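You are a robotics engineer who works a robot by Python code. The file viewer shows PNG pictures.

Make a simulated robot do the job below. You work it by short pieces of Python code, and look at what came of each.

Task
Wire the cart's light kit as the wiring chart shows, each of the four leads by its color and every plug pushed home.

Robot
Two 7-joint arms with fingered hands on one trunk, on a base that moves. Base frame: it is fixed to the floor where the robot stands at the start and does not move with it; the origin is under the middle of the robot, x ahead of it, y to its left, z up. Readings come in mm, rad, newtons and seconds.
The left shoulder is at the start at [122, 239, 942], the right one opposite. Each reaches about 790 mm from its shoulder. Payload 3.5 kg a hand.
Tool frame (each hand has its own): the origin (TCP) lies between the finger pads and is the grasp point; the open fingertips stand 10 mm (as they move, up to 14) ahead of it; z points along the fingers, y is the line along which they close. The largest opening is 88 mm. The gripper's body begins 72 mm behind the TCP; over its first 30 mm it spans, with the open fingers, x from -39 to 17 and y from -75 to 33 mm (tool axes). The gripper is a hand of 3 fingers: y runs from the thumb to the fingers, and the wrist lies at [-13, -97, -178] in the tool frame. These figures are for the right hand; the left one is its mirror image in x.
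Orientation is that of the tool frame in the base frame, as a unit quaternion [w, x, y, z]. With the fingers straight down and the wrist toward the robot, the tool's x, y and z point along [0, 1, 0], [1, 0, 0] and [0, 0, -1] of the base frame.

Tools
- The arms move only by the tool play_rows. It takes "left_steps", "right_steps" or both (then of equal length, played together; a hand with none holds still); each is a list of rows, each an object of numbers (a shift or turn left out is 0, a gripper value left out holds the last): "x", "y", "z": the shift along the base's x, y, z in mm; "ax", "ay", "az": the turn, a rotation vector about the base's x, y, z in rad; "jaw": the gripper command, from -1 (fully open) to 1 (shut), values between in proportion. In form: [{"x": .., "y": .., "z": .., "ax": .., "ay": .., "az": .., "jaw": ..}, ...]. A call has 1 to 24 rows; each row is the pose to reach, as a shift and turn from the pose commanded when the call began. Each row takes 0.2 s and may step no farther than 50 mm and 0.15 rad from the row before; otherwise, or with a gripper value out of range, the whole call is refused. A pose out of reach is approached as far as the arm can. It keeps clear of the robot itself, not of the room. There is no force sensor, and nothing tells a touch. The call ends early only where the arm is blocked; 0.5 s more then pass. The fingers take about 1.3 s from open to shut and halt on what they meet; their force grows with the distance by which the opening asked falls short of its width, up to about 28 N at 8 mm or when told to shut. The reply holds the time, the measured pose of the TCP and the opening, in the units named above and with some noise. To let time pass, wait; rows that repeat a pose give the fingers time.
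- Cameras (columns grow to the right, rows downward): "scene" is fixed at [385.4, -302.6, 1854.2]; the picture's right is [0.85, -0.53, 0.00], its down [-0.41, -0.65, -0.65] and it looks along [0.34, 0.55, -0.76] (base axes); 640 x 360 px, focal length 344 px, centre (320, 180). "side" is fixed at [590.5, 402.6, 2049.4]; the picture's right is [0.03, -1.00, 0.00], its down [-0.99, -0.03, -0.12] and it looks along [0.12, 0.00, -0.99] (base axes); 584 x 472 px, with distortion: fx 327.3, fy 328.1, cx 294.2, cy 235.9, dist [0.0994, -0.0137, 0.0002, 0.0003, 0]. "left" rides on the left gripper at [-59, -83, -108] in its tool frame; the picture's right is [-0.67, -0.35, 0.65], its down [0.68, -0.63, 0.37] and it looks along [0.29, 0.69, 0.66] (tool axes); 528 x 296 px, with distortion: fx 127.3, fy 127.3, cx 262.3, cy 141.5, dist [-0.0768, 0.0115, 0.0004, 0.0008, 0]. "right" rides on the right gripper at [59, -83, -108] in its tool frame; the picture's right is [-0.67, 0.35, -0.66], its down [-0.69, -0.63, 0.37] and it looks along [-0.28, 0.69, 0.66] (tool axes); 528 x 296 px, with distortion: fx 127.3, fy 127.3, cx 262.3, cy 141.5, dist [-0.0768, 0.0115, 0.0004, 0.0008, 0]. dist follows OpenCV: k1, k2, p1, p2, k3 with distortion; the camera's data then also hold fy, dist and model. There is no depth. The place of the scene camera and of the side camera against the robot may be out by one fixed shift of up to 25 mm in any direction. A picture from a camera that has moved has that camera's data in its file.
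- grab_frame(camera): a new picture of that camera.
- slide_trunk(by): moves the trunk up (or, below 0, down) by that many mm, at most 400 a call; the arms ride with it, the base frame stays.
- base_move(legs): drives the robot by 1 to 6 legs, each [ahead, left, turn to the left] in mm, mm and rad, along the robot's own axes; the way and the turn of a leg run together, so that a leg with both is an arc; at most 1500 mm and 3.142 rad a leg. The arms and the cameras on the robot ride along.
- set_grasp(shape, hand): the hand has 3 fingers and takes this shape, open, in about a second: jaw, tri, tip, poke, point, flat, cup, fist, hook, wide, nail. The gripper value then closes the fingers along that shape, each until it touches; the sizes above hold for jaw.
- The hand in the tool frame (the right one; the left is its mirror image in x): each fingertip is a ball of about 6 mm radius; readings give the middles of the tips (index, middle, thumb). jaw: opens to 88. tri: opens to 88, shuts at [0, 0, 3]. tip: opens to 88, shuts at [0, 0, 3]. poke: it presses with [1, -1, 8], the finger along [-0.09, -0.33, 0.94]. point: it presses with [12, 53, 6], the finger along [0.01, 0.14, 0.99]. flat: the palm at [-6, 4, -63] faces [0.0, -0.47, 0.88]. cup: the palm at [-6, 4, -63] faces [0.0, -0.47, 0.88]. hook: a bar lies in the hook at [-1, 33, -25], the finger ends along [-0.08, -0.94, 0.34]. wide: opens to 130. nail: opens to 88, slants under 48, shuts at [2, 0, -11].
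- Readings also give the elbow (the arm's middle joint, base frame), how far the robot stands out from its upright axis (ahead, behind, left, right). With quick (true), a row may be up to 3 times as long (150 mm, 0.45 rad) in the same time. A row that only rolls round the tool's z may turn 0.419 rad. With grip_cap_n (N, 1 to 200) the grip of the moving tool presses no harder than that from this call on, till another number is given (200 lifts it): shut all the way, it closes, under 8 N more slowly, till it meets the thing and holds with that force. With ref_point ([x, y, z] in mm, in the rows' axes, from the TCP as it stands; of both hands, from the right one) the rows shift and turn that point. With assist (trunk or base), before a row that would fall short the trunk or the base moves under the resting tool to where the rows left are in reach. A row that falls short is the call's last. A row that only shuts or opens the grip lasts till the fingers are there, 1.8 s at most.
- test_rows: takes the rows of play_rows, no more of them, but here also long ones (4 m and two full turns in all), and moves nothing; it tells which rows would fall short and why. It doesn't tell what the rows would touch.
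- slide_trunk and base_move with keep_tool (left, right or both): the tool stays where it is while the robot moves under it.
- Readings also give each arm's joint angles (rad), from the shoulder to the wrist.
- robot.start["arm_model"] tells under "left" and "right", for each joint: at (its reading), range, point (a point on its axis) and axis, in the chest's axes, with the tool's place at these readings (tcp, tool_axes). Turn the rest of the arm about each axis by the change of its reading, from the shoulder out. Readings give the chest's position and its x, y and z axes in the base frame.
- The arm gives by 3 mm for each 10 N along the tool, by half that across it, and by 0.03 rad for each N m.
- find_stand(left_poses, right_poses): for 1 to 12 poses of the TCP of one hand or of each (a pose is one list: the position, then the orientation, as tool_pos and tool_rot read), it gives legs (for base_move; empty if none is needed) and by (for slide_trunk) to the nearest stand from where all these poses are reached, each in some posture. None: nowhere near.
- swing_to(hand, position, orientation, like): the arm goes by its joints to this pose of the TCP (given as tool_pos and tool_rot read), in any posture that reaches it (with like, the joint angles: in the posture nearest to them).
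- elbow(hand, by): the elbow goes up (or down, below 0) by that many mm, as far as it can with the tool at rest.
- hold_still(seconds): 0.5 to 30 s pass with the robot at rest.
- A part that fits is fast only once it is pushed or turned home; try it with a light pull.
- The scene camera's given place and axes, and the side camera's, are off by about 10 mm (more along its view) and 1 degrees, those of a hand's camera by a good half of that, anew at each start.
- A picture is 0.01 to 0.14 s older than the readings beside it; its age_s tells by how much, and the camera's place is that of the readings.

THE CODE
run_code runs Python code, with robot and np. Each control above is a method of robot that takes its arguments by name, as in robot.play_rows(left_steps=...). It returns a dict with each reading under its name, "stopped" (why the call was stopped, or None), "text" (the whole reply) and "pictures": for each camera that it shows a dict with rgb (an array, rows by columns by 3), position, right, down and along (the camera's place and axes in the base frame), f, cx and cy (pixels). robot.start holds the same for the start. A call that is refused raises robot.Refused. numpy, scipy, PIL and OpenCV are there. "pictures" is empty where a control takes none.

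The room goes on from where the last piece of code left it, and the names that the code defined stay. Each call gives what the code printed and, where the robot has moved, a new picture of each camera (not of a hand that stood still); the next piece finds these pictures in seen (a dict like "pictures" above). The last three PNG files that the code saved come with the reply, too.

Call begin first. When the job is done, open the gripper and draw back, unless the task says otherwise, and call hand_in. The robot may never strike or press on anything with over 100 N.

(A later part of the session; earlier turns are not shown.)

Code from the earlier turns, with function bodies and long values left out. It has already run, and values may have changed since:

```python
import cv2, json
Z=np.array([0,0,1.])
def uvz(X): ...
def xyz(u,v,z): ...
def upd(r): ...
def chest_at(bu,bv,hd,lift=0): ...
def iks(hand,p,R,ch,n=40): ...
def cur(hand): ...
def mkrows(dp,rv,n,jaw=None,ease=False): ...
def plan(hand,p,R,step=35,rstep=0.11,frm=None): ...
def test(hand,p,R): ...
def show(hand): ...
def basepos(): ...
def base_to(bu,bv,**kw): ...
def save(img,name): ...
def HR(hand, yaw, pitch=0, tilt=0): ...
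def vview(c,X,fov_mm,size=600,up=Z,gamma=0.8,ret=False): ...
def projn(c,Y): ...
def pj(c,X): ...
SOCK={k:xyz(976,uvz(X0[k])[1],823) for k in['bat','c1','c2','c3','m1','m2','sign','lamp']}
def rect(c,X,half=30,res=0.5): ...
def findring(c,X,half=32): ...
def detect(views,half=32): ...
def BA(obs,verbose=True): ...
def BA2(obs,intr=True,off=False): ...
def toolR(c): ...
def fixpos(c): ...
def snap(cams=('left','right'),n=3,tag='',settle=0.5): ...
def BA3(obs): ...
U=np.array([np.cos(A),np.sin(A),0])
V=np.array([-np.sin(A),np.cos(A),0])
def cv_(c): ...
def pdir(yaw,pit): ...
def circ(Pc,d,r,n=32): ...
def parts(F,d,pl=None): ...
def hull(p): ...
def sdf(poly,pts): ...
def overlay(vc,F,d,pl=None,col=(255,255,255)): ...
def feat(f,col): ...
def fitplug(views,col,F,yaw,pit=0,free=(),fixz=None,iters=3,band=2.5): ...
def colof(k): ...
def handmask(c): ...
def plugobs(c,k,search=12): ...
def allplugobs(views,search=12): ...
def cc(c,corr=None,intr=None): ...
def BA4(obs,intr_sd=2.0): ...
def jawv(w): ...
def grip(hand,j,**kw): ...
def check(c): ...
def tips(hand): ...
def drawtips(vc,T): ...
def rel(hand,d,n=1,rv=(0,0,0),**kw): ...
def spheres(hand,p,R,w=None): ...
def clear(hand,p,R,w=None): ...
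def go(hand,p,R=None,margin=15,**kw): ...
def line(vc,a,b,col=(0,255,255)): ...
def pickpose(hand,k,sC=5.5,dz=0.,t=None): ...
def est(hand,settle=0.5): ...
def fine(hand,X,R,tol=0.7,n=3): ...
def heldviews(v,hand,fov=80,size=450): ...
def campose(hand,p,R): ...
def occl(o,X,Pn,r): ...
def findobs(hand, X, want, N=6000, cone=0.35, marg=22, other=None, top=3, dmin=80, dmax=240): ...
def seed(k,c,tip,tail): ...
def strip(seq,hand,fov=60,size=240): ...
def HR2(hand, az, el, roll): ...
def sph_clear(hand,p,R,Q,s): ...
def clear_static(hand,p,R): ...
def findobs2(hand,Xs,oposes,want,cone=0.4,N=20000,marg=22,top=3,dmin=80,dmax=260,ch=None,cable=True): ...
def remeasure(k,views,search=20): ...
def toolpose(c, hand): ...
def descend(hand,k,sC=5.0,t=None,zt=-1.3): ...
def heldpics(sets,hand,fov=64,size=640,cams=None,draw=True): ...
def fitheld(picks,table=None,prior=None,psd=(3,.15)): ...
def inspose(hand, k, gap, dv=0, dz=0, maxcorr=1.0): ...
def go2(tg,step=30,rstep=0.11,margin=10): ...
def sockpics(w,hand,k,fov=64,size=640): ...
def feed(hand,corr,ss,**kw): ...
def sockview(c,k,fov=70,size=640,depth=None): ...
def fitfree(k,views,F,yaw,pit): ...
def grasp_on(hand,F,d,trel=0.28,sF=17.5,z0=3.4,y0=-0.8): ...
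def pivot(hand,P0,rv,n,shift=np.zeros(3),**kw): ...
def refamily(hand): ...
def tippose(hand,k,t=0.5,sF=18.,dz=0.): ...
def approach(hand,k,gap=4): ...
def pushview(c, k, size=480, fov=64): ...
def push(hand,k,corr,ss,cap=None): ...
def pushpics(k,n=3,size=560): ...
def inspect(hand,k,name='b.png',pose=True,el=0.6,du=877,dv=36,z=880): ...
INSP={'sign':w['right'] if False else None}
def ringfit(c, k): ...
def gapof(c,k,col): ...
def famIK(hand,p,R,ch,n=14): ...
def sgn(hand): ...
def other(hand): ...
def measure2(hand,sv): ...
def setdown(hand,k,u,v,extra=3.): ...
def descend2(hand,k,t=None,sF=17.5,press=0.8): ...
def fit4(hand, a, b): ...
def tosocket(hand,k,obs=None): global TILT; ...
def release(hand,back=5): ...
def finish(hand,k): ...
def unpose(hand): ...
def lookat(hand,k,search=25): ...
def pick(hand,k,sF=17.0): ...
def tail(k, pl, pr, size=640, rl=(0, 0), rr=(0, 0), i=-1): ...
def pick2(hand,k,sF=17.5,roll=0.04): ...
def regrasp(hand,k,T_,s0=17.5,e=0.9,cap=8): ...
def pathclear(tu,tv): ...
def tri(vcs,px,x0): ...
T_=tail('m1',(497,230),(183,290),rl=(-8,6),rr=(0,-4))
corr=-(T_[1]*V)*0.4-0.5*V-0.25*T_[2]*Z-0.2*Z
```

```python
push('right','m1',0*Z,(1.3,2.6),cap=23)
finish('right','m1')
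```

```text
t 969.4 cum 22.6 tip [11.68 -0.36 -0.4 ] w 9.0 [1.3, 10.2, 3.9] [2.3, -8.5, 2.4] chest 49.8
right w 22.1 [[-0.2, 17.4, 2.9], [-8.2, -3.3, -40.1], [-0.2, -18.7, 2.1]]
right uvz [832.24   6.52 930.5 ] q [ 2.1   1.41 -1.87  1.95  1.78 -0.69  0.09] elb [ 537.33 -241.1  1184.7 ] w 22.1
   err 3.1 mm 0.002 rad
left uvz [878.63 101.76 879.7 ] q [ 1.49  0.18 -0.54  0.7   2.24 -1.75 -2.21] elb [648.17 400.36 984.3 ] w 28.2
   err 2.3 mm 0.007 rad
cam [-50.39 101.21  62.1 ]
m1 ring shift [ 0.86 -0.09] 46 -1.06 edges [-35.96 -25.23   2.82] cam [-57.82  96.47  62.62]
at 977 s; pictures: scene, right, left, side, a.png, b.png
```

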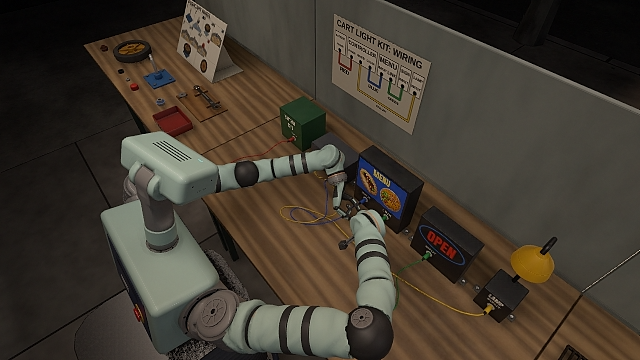

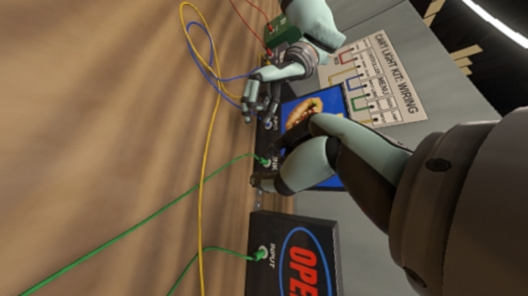

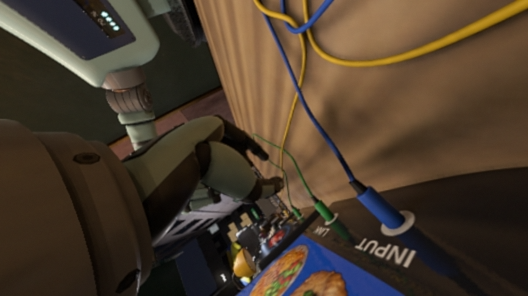

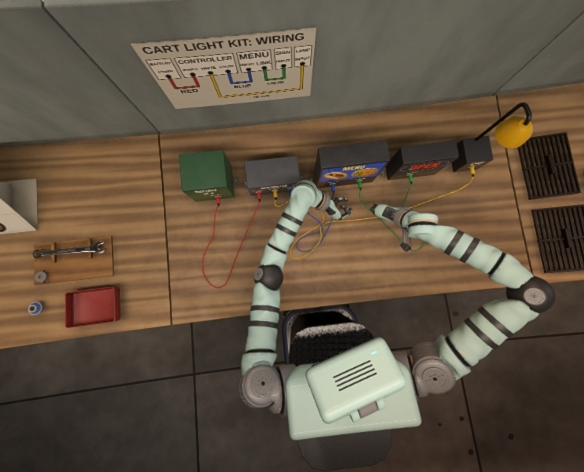

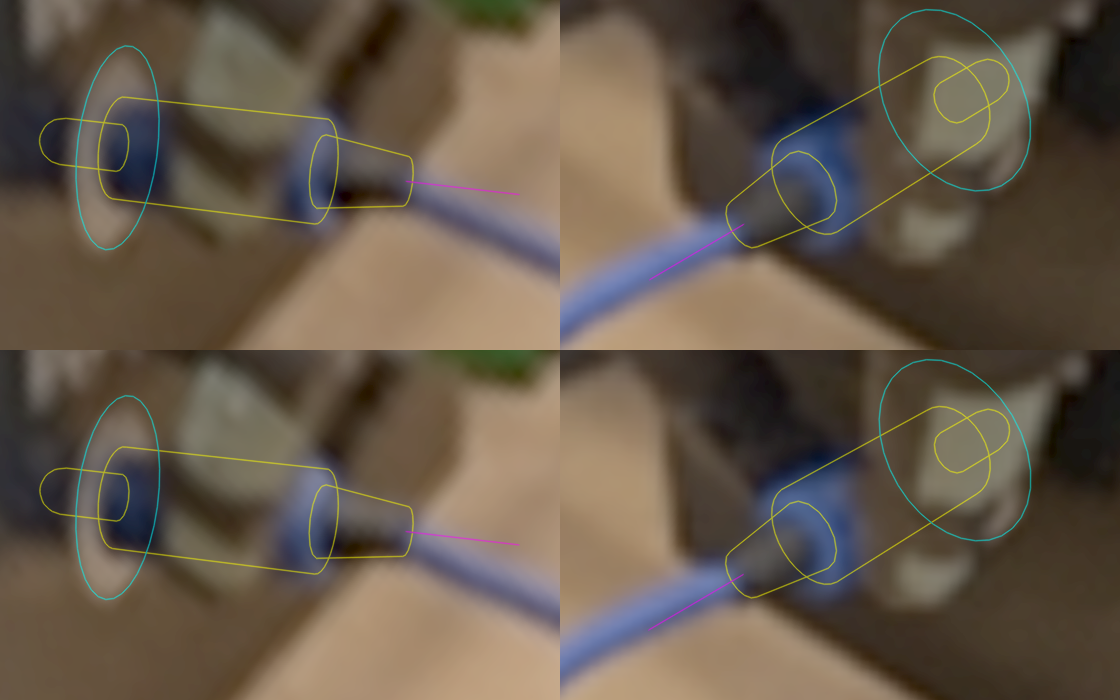

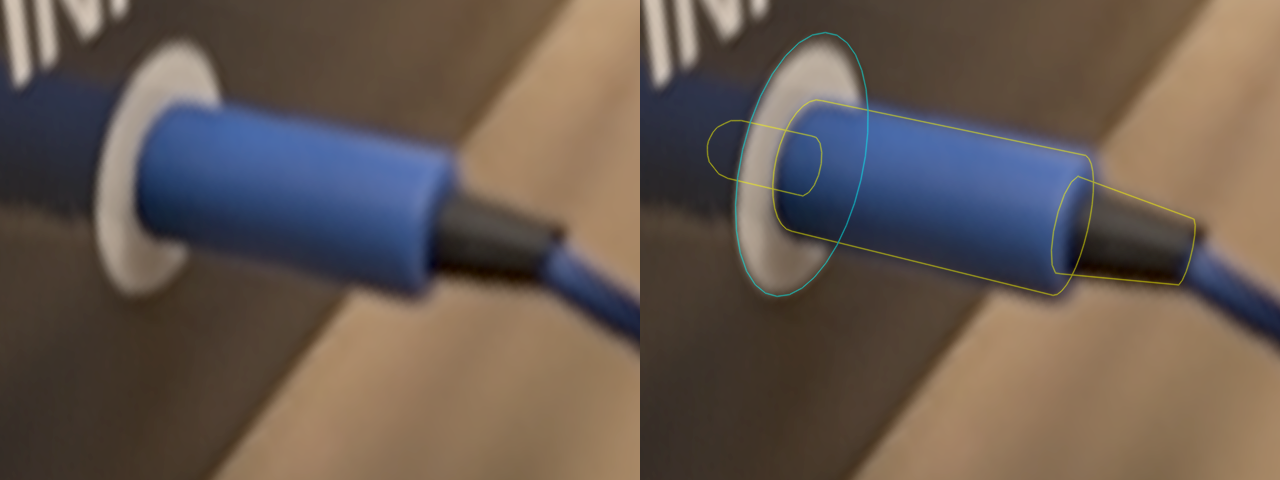

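```python
FIN={'m1':INSP['m1']}
def reinspect(k):
    sv=uvz(SOCK[k])[1];p,R=cur('left');go('left',p-30*U+35*Z,R,quiet=True)
    pc=pathclear(255,sv+76);assert min(pc.values())>20,pc
    base_to(255,sv+76);FIN[k]=inspect('left',k,name='b.png');return gapof(FIN[k],k,'')
bu,bv,_=basepos();go('right',xyz(bu+520,bv-260,970),HR('right',1.0,0.0,0.3))
for k in('m2','sign','lamp'): reinspect(k)
save(np.hstack([sockview(FIN[k],k,size=440,fov=56) for k in('m2','sign','lamp')]),'b.png')
```

```text
right uvz [774.56 -44.15 970.7 ] q [ 2.16  1.69 -1.83  2.12  1.94 -0.83 -0.02] elb [ 464.51 -284.43 1184.9 ] w 22.1
   err 1.0 mm 0.007 rad
base [254.35 117.15  -0.  ]
left uvz [878.79   1.5  880.7 ] q [ 1.49  0.18 -0.52  0.7   2.23 -1.75 -2.21] elb [648.79 301.95 982.5 ] w 28.2
   err 2.5 mm 0.003 rad
cam [-49.82 103.56  61.26]
m2 ring shift [ 1.89 -0.64] 46 -0.96 edges [-36.58 -25.25   2.89] cam [-57.28  98.85  61.77]
base [257.12 -70.8   -0.  ]
left uvz [ 877.66 -181.88  881.6 ] q [ 1.49  0.18 -0.51  0.72  2.23 -1.77 -2.19] elb [651.63 118.12 980.2 ] w 28.2
   err 1.7 mm 0.007 rad
cam [-50.1  104.19  61.48]
sign ring shift [ 1.18 -1.8 ] 46 -1.22 edges [-35.98 -25.46   2.82] cam [-57.58  99.52  62.01]
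base [ 255.94 -291.02    0.  ]
left uvz [ 876.5 -401.9  879.3] q [ 1.49  0.16 -0.5   0.69  2.2  -1.77 -2.21] elb [ 646.58 -106.71  984.9 ] w 28.2
   err 0.9 mm 0.003 rad
cam [-50.99 103.8   61.4 ]
lamp ring shift [ 1.09 -1.95] 46 -1.2 edges [-35.69 -25.18   2.98] cam [-58.46  99.11  61.9 ]
at 992 s; pictures: scene, right, left, side, b.png
```

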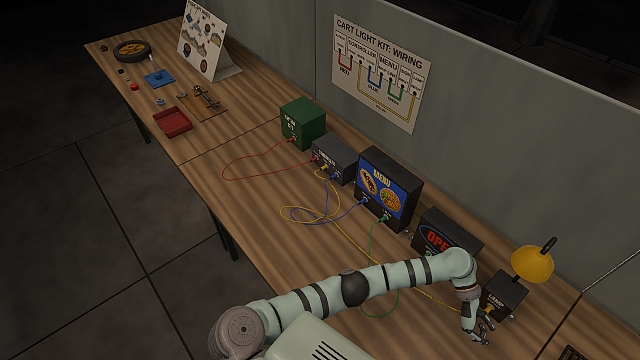

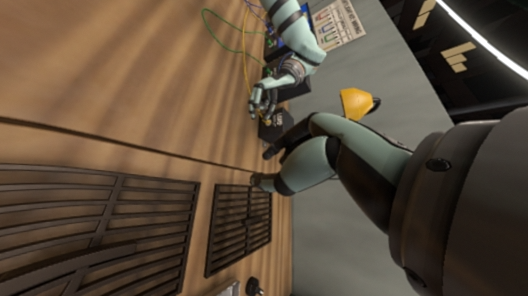

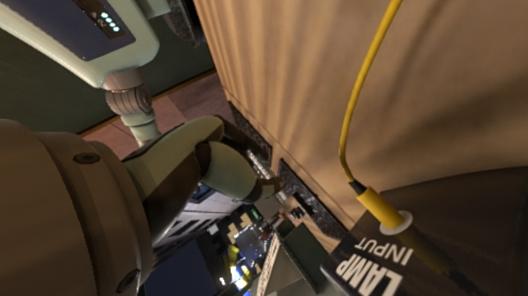

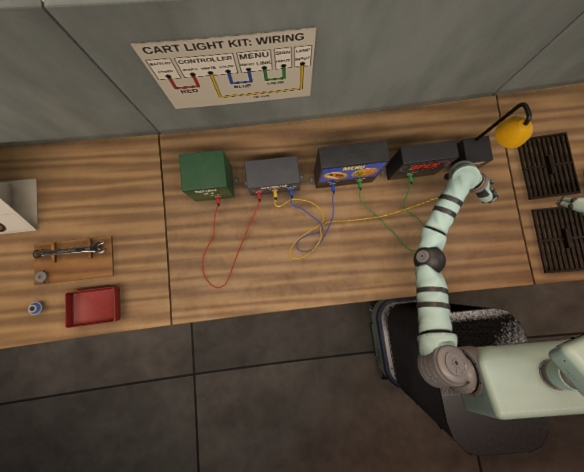

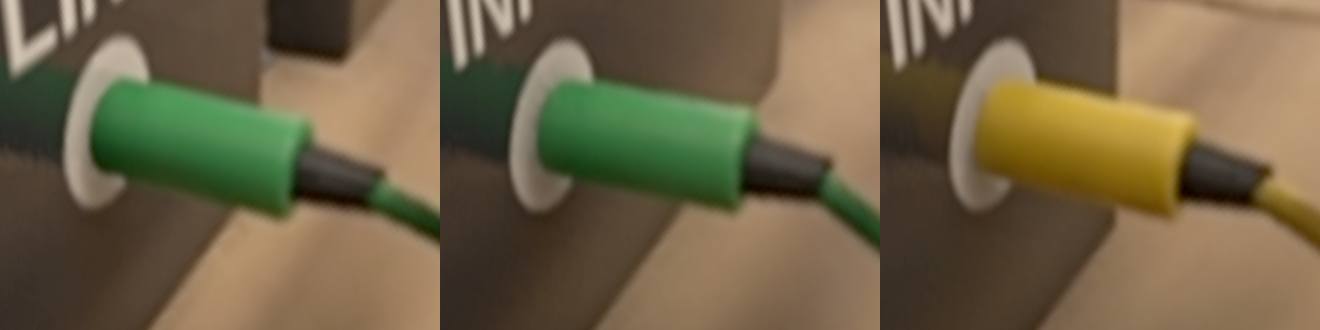

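```python
for k in('c3','c2','c1','bat'): reinspect(k)
save(np.vstack([np.hstack([sockview(FIN[k],k,size=340,fov=56) for k in ks]) for ks in(('bat','c1','c2','c3'),('m1','m2','sign','lamp'))]),'b.png')
```

```text
base [249.41 371.13   0.02]
left uvz [876.27 258.36 880.2 ] q [ 1.55  0.12 -0.47  0.55  2.21 -1.79 -2.28] elb [ 639.04  543.76 1000.2 ] w 28.2
   err 0.8 mm 0.006 rad
cam [-51.9 104.2  61.3]
c3 ring shift [-0.04  0.09] 46 -1.14 edges [-35.78 -25.21   2.7 ] cam [-59.36  99.51  61.84]
base [258.63 433.45   0.02]
left uvz [876.68 316.05 878.8 ] q [ 1.52  0.12 -0.46  0.61  2.18 -1.78 -2.24] elb [642.26 604.29 989.8 ] w 28.2
   err 2.6 mm 0.005 rad
cam [-51.62 100.54  60.11]
c2 ring shift [ 0.61 -0.72] 46 -1.2 edges [-34.93 -25.01   3.17] cam [-59.09  95.85  60.68]
base [248.07 490.64   0.  ]
left uvz [874.24 378.68 878.7 ] q [ 1.49  0.16 -0.44  0.67  2.18 -1.81 -2.2 ] elb [642.51 670.28 982.8 ] w 28.2
   err 3.1 mm 0.006 rad
cam [-53.09 103.91  60.51]
c1 ring shift [-0.02 -0.46] 46 -1.09 edges [-35.79 -25.15   2.94] cam [-60.56  99.24  61.05]
base [263.08 635.65   0.  ]
left uvz [876.48 528.48 881.7 ] q [ 1.46  0.16 -0.44  0.74  2.17 -1.81 -2.16] elb [648.62 824.7  973.9 ] w 28.2
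   err 1.8 mm 0.006 rad
cam [-51.86 104.25  64.44]
bat ring shift [ 1.08 -0.83] 46 -0.95 edges [-34.2  -25.27   2.85] cam [-59.33  99.57  64.96]
at 1011 s; pictures: scene, right, left, side, b.png
```

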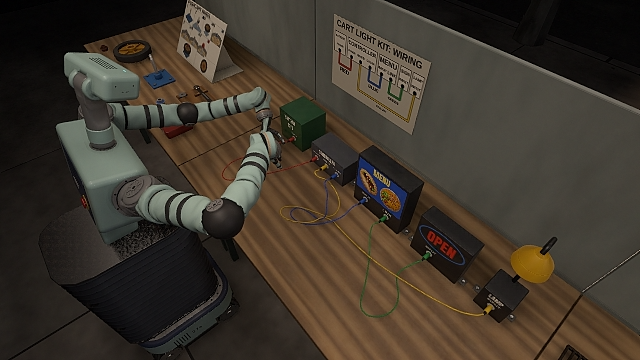

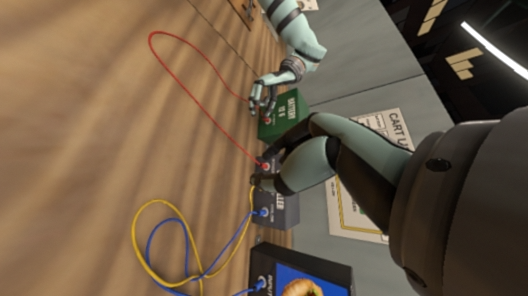

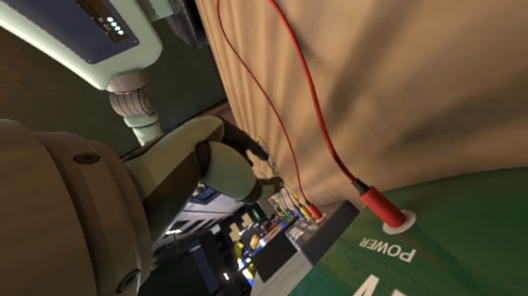

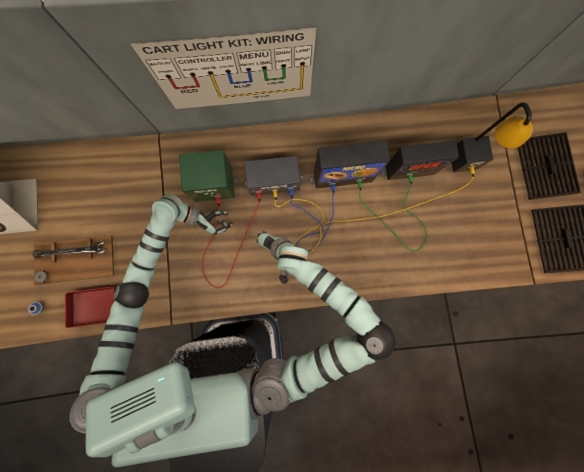

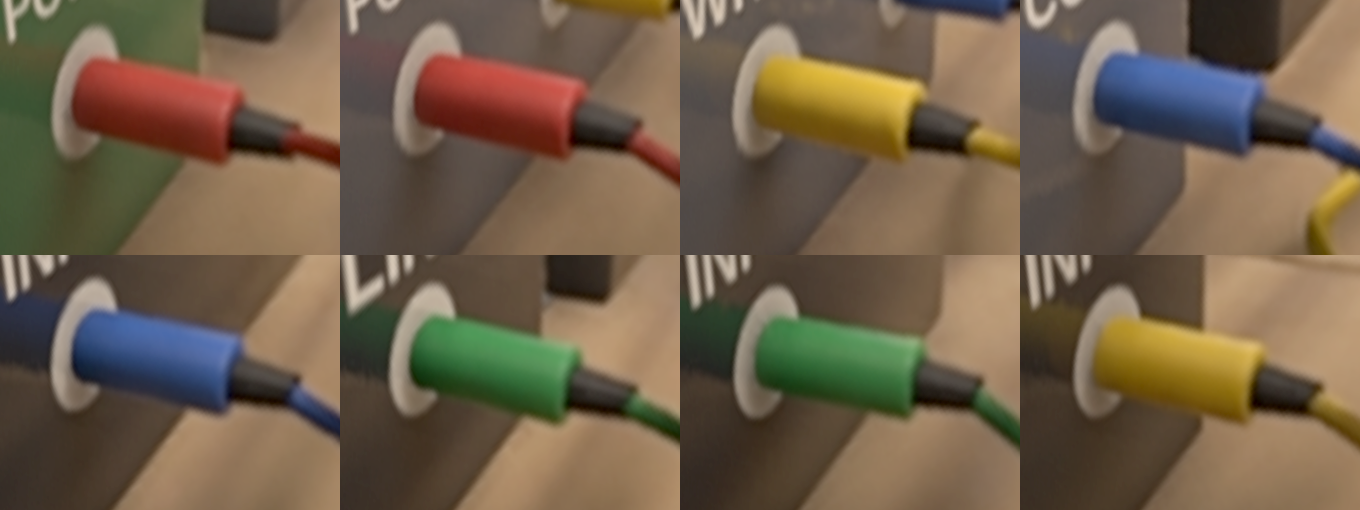

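```python
bu,bv,_=basepos()
go('left',xyz(bu+540,bv+40,1010),HR2('left',1.5,0.3,-1.2))
go('right',xyz(bu+520,bv-260,1020),HR('right',1.0,0.0,0.3))
upd(robot.play_rows(left_steps=[{'jaw':-1.0}],right_steps=[{'jaw':-1.0}],grip_cap_n=200))
base_to(-130,bv-100);upd(robot.hold_still(seconds=3));show('left');show('right')
now={c:robot.grab_frame(camera=c)['pictures'][c]['rgb'] for c in('scene','side')}
st=robot.start['pictures']
save(np.vstack([cv2.resize(a,None,fx=2,fy=2,interpolation=cv2.INTER_CUBIC) for a in(st['scene']['rgb'],now['scene'])]),'a.png')
save(np.vstack([cv2.resize(a[10:350],None,fx=2.2,fy=2.2,interpolation=cv2.INTER_CUBIC) for a in(st['side']['rgb'],now['side'])]),'b.png')
```

```text
left uvz [ 804.92  675.98 1008.2 ] q [ 1.05  0.61 -0.21  1.7   2.35 -1.54 -1.44] elb [595.95 993.41 911.9 ] w 28.2
   err 2.6 mm 0.006 rad
right uvz [ 781.98  375.89 1020.1 ] q [ 2.23  1.7  -1.76  2.04  2.12 -0.99 -0.06] elb [ 461.77  140.95 1192.4 ] w 22.1
   err 1.3 mm 0.004 rad
base [-135.46  535.82    0.01]
left uvz [ 408.5   579.79 1007.7 ] q [ 1.05  0.61 -0.21  1.69  2.35 -1.54 -1.44] elb [198.  894.2 916.4] w 82.8
right uvz [ 388.41  279.11 1021.2 ] q [ 2.23  1.7  -1.76  2.04  2.12 -0.99 -0.06] elb [  70.02   44.93 1192.2 ] w 85.6
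at 1025 s; pictures: scene, right, left, side, a.png, b.png
```

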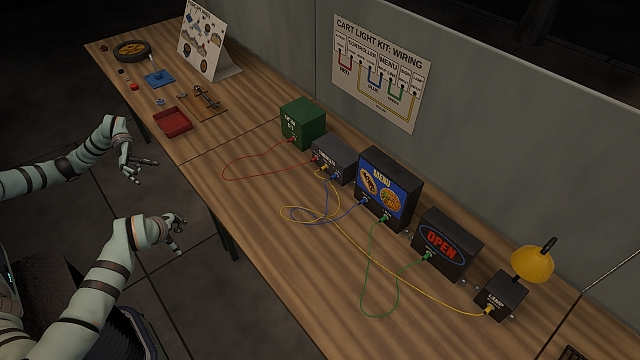

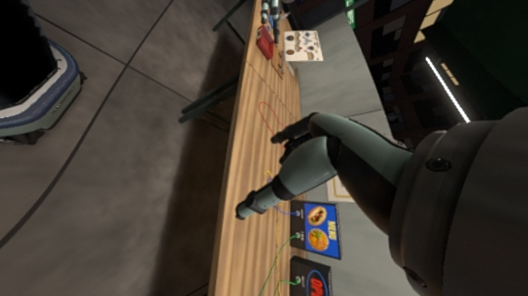

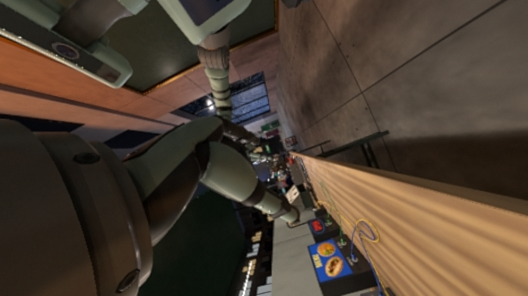

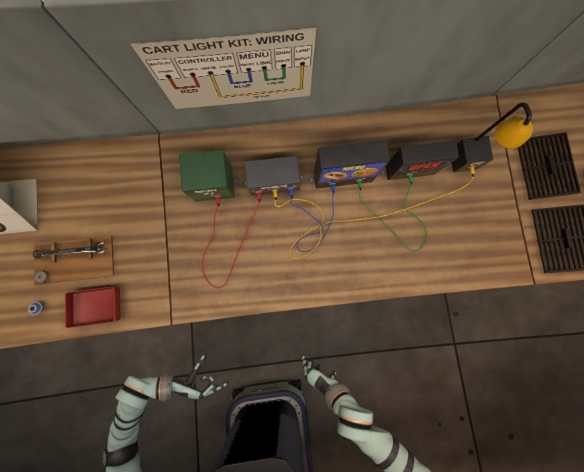

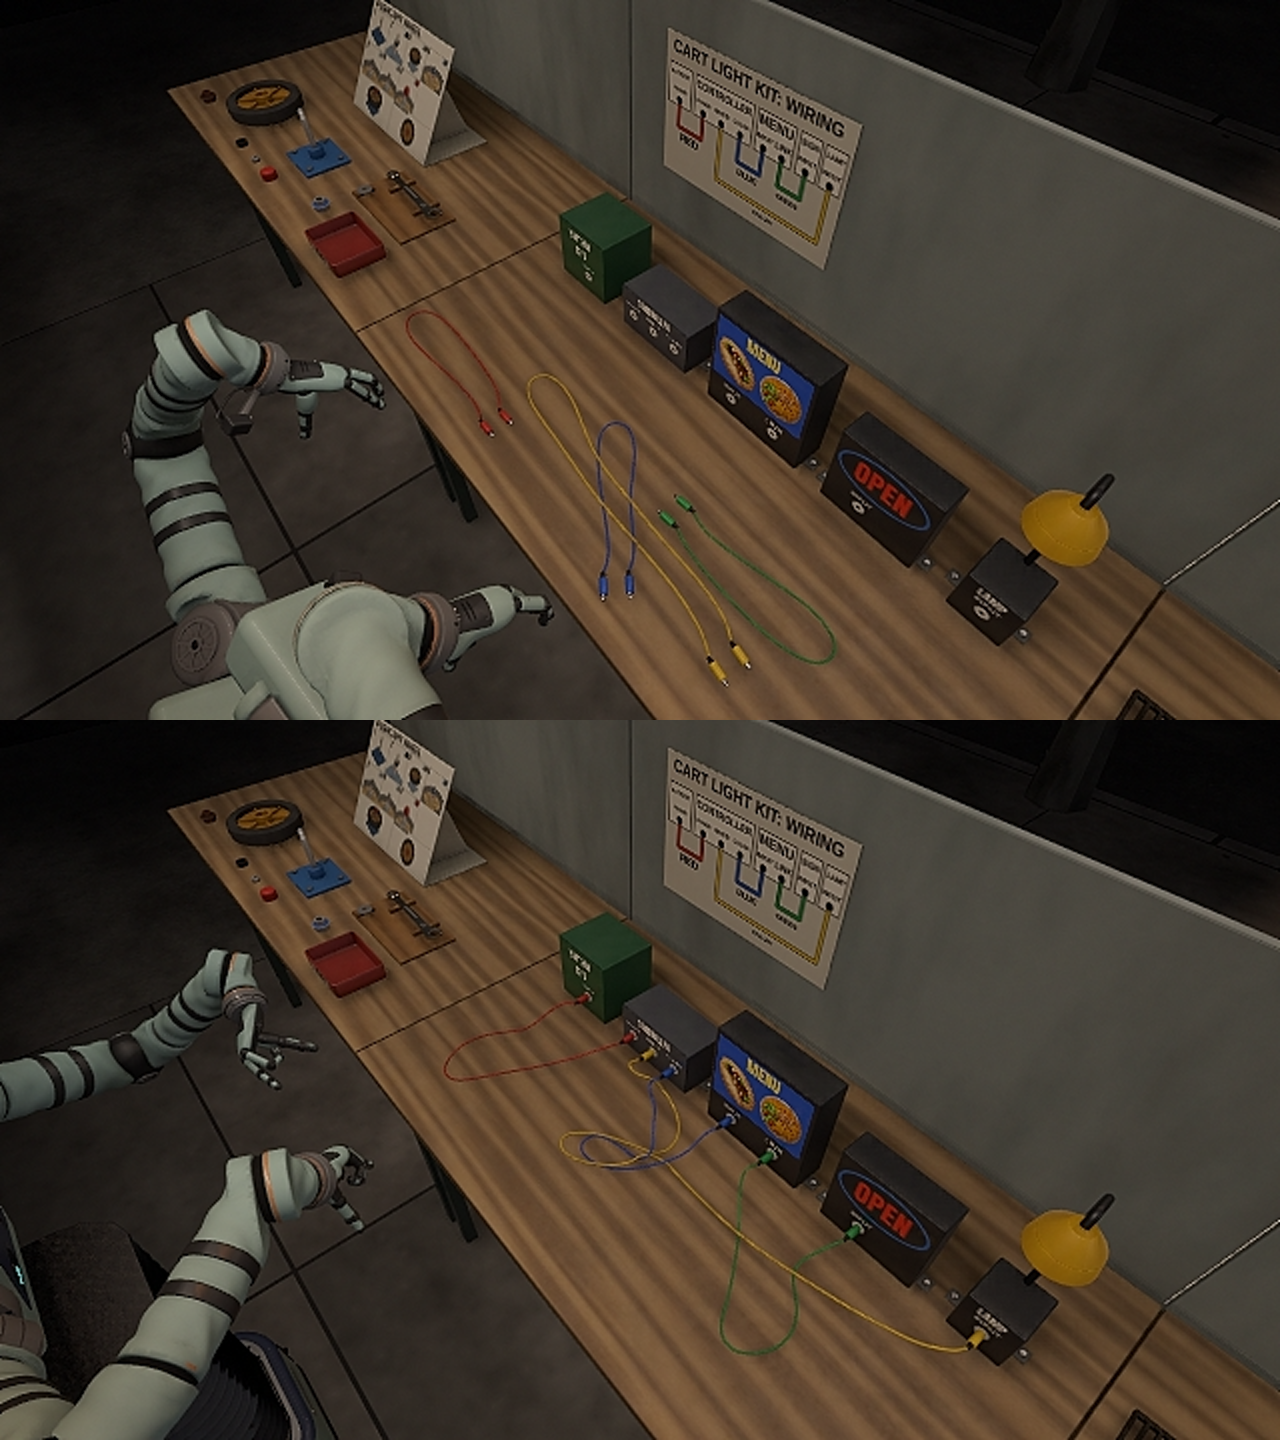

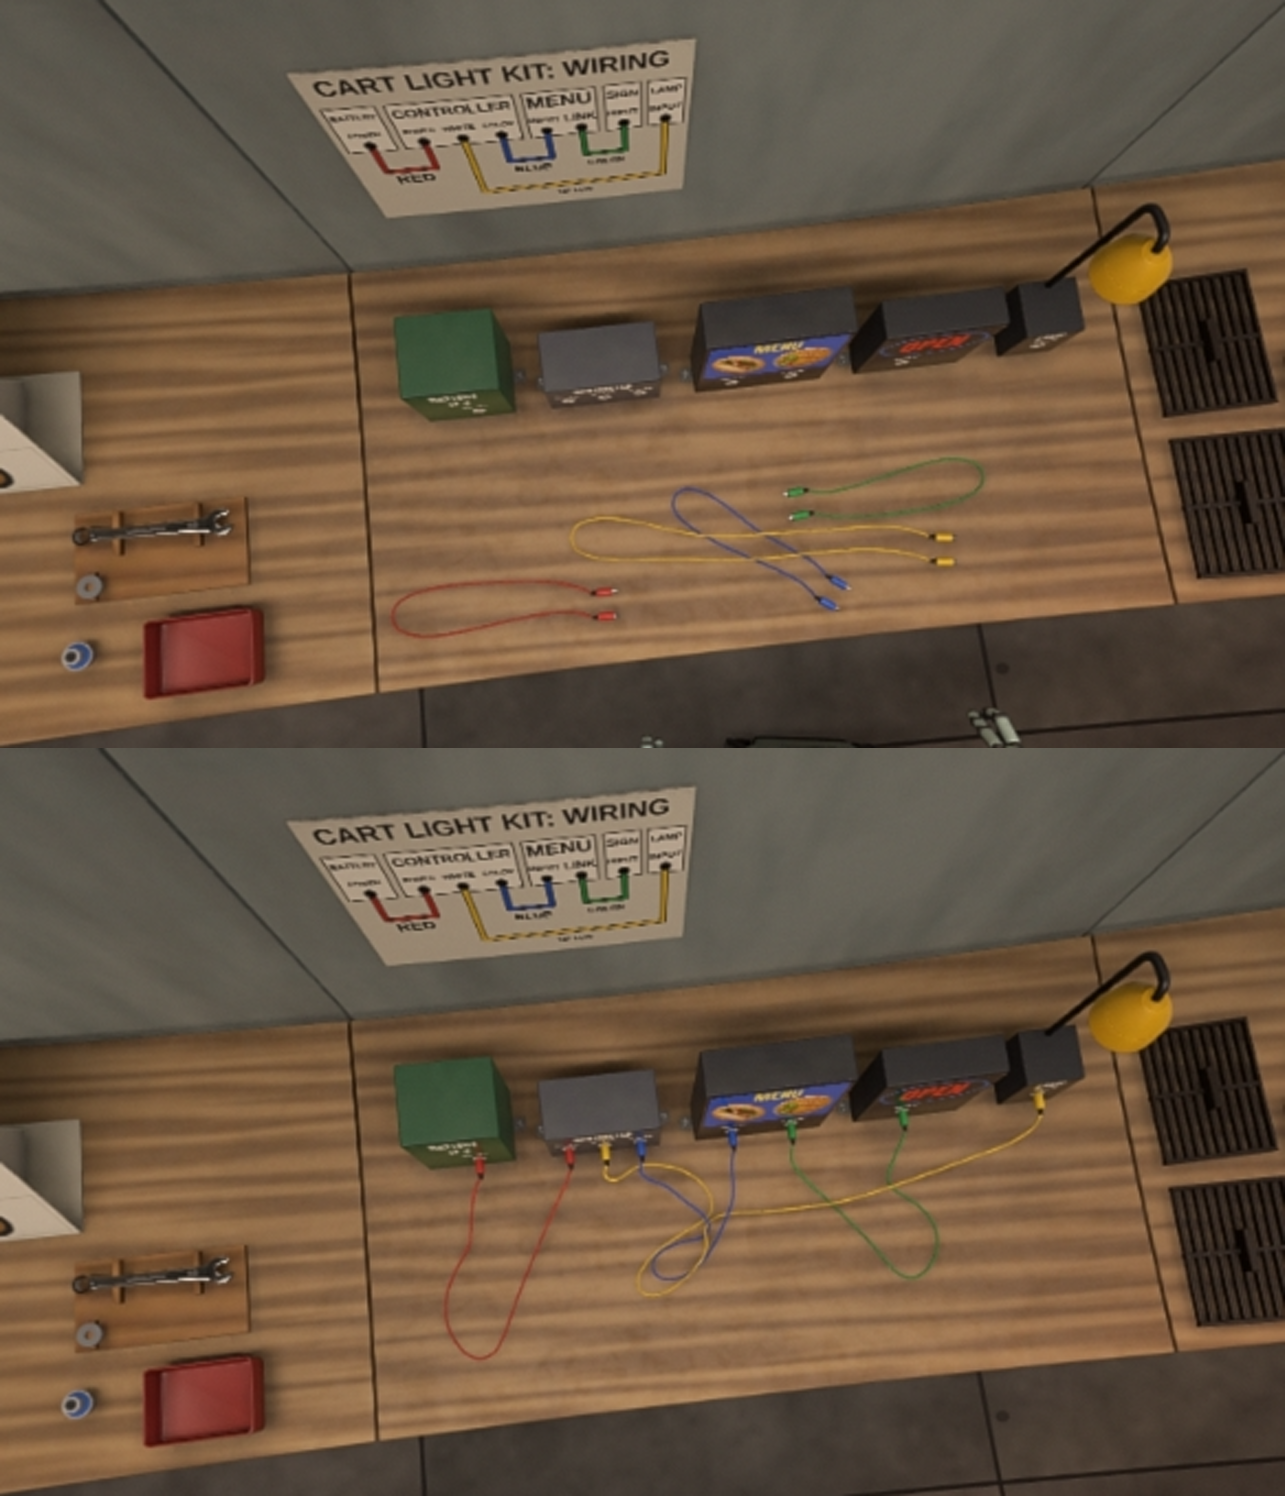

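Request:
hand_in()

```text
Handed in.
```

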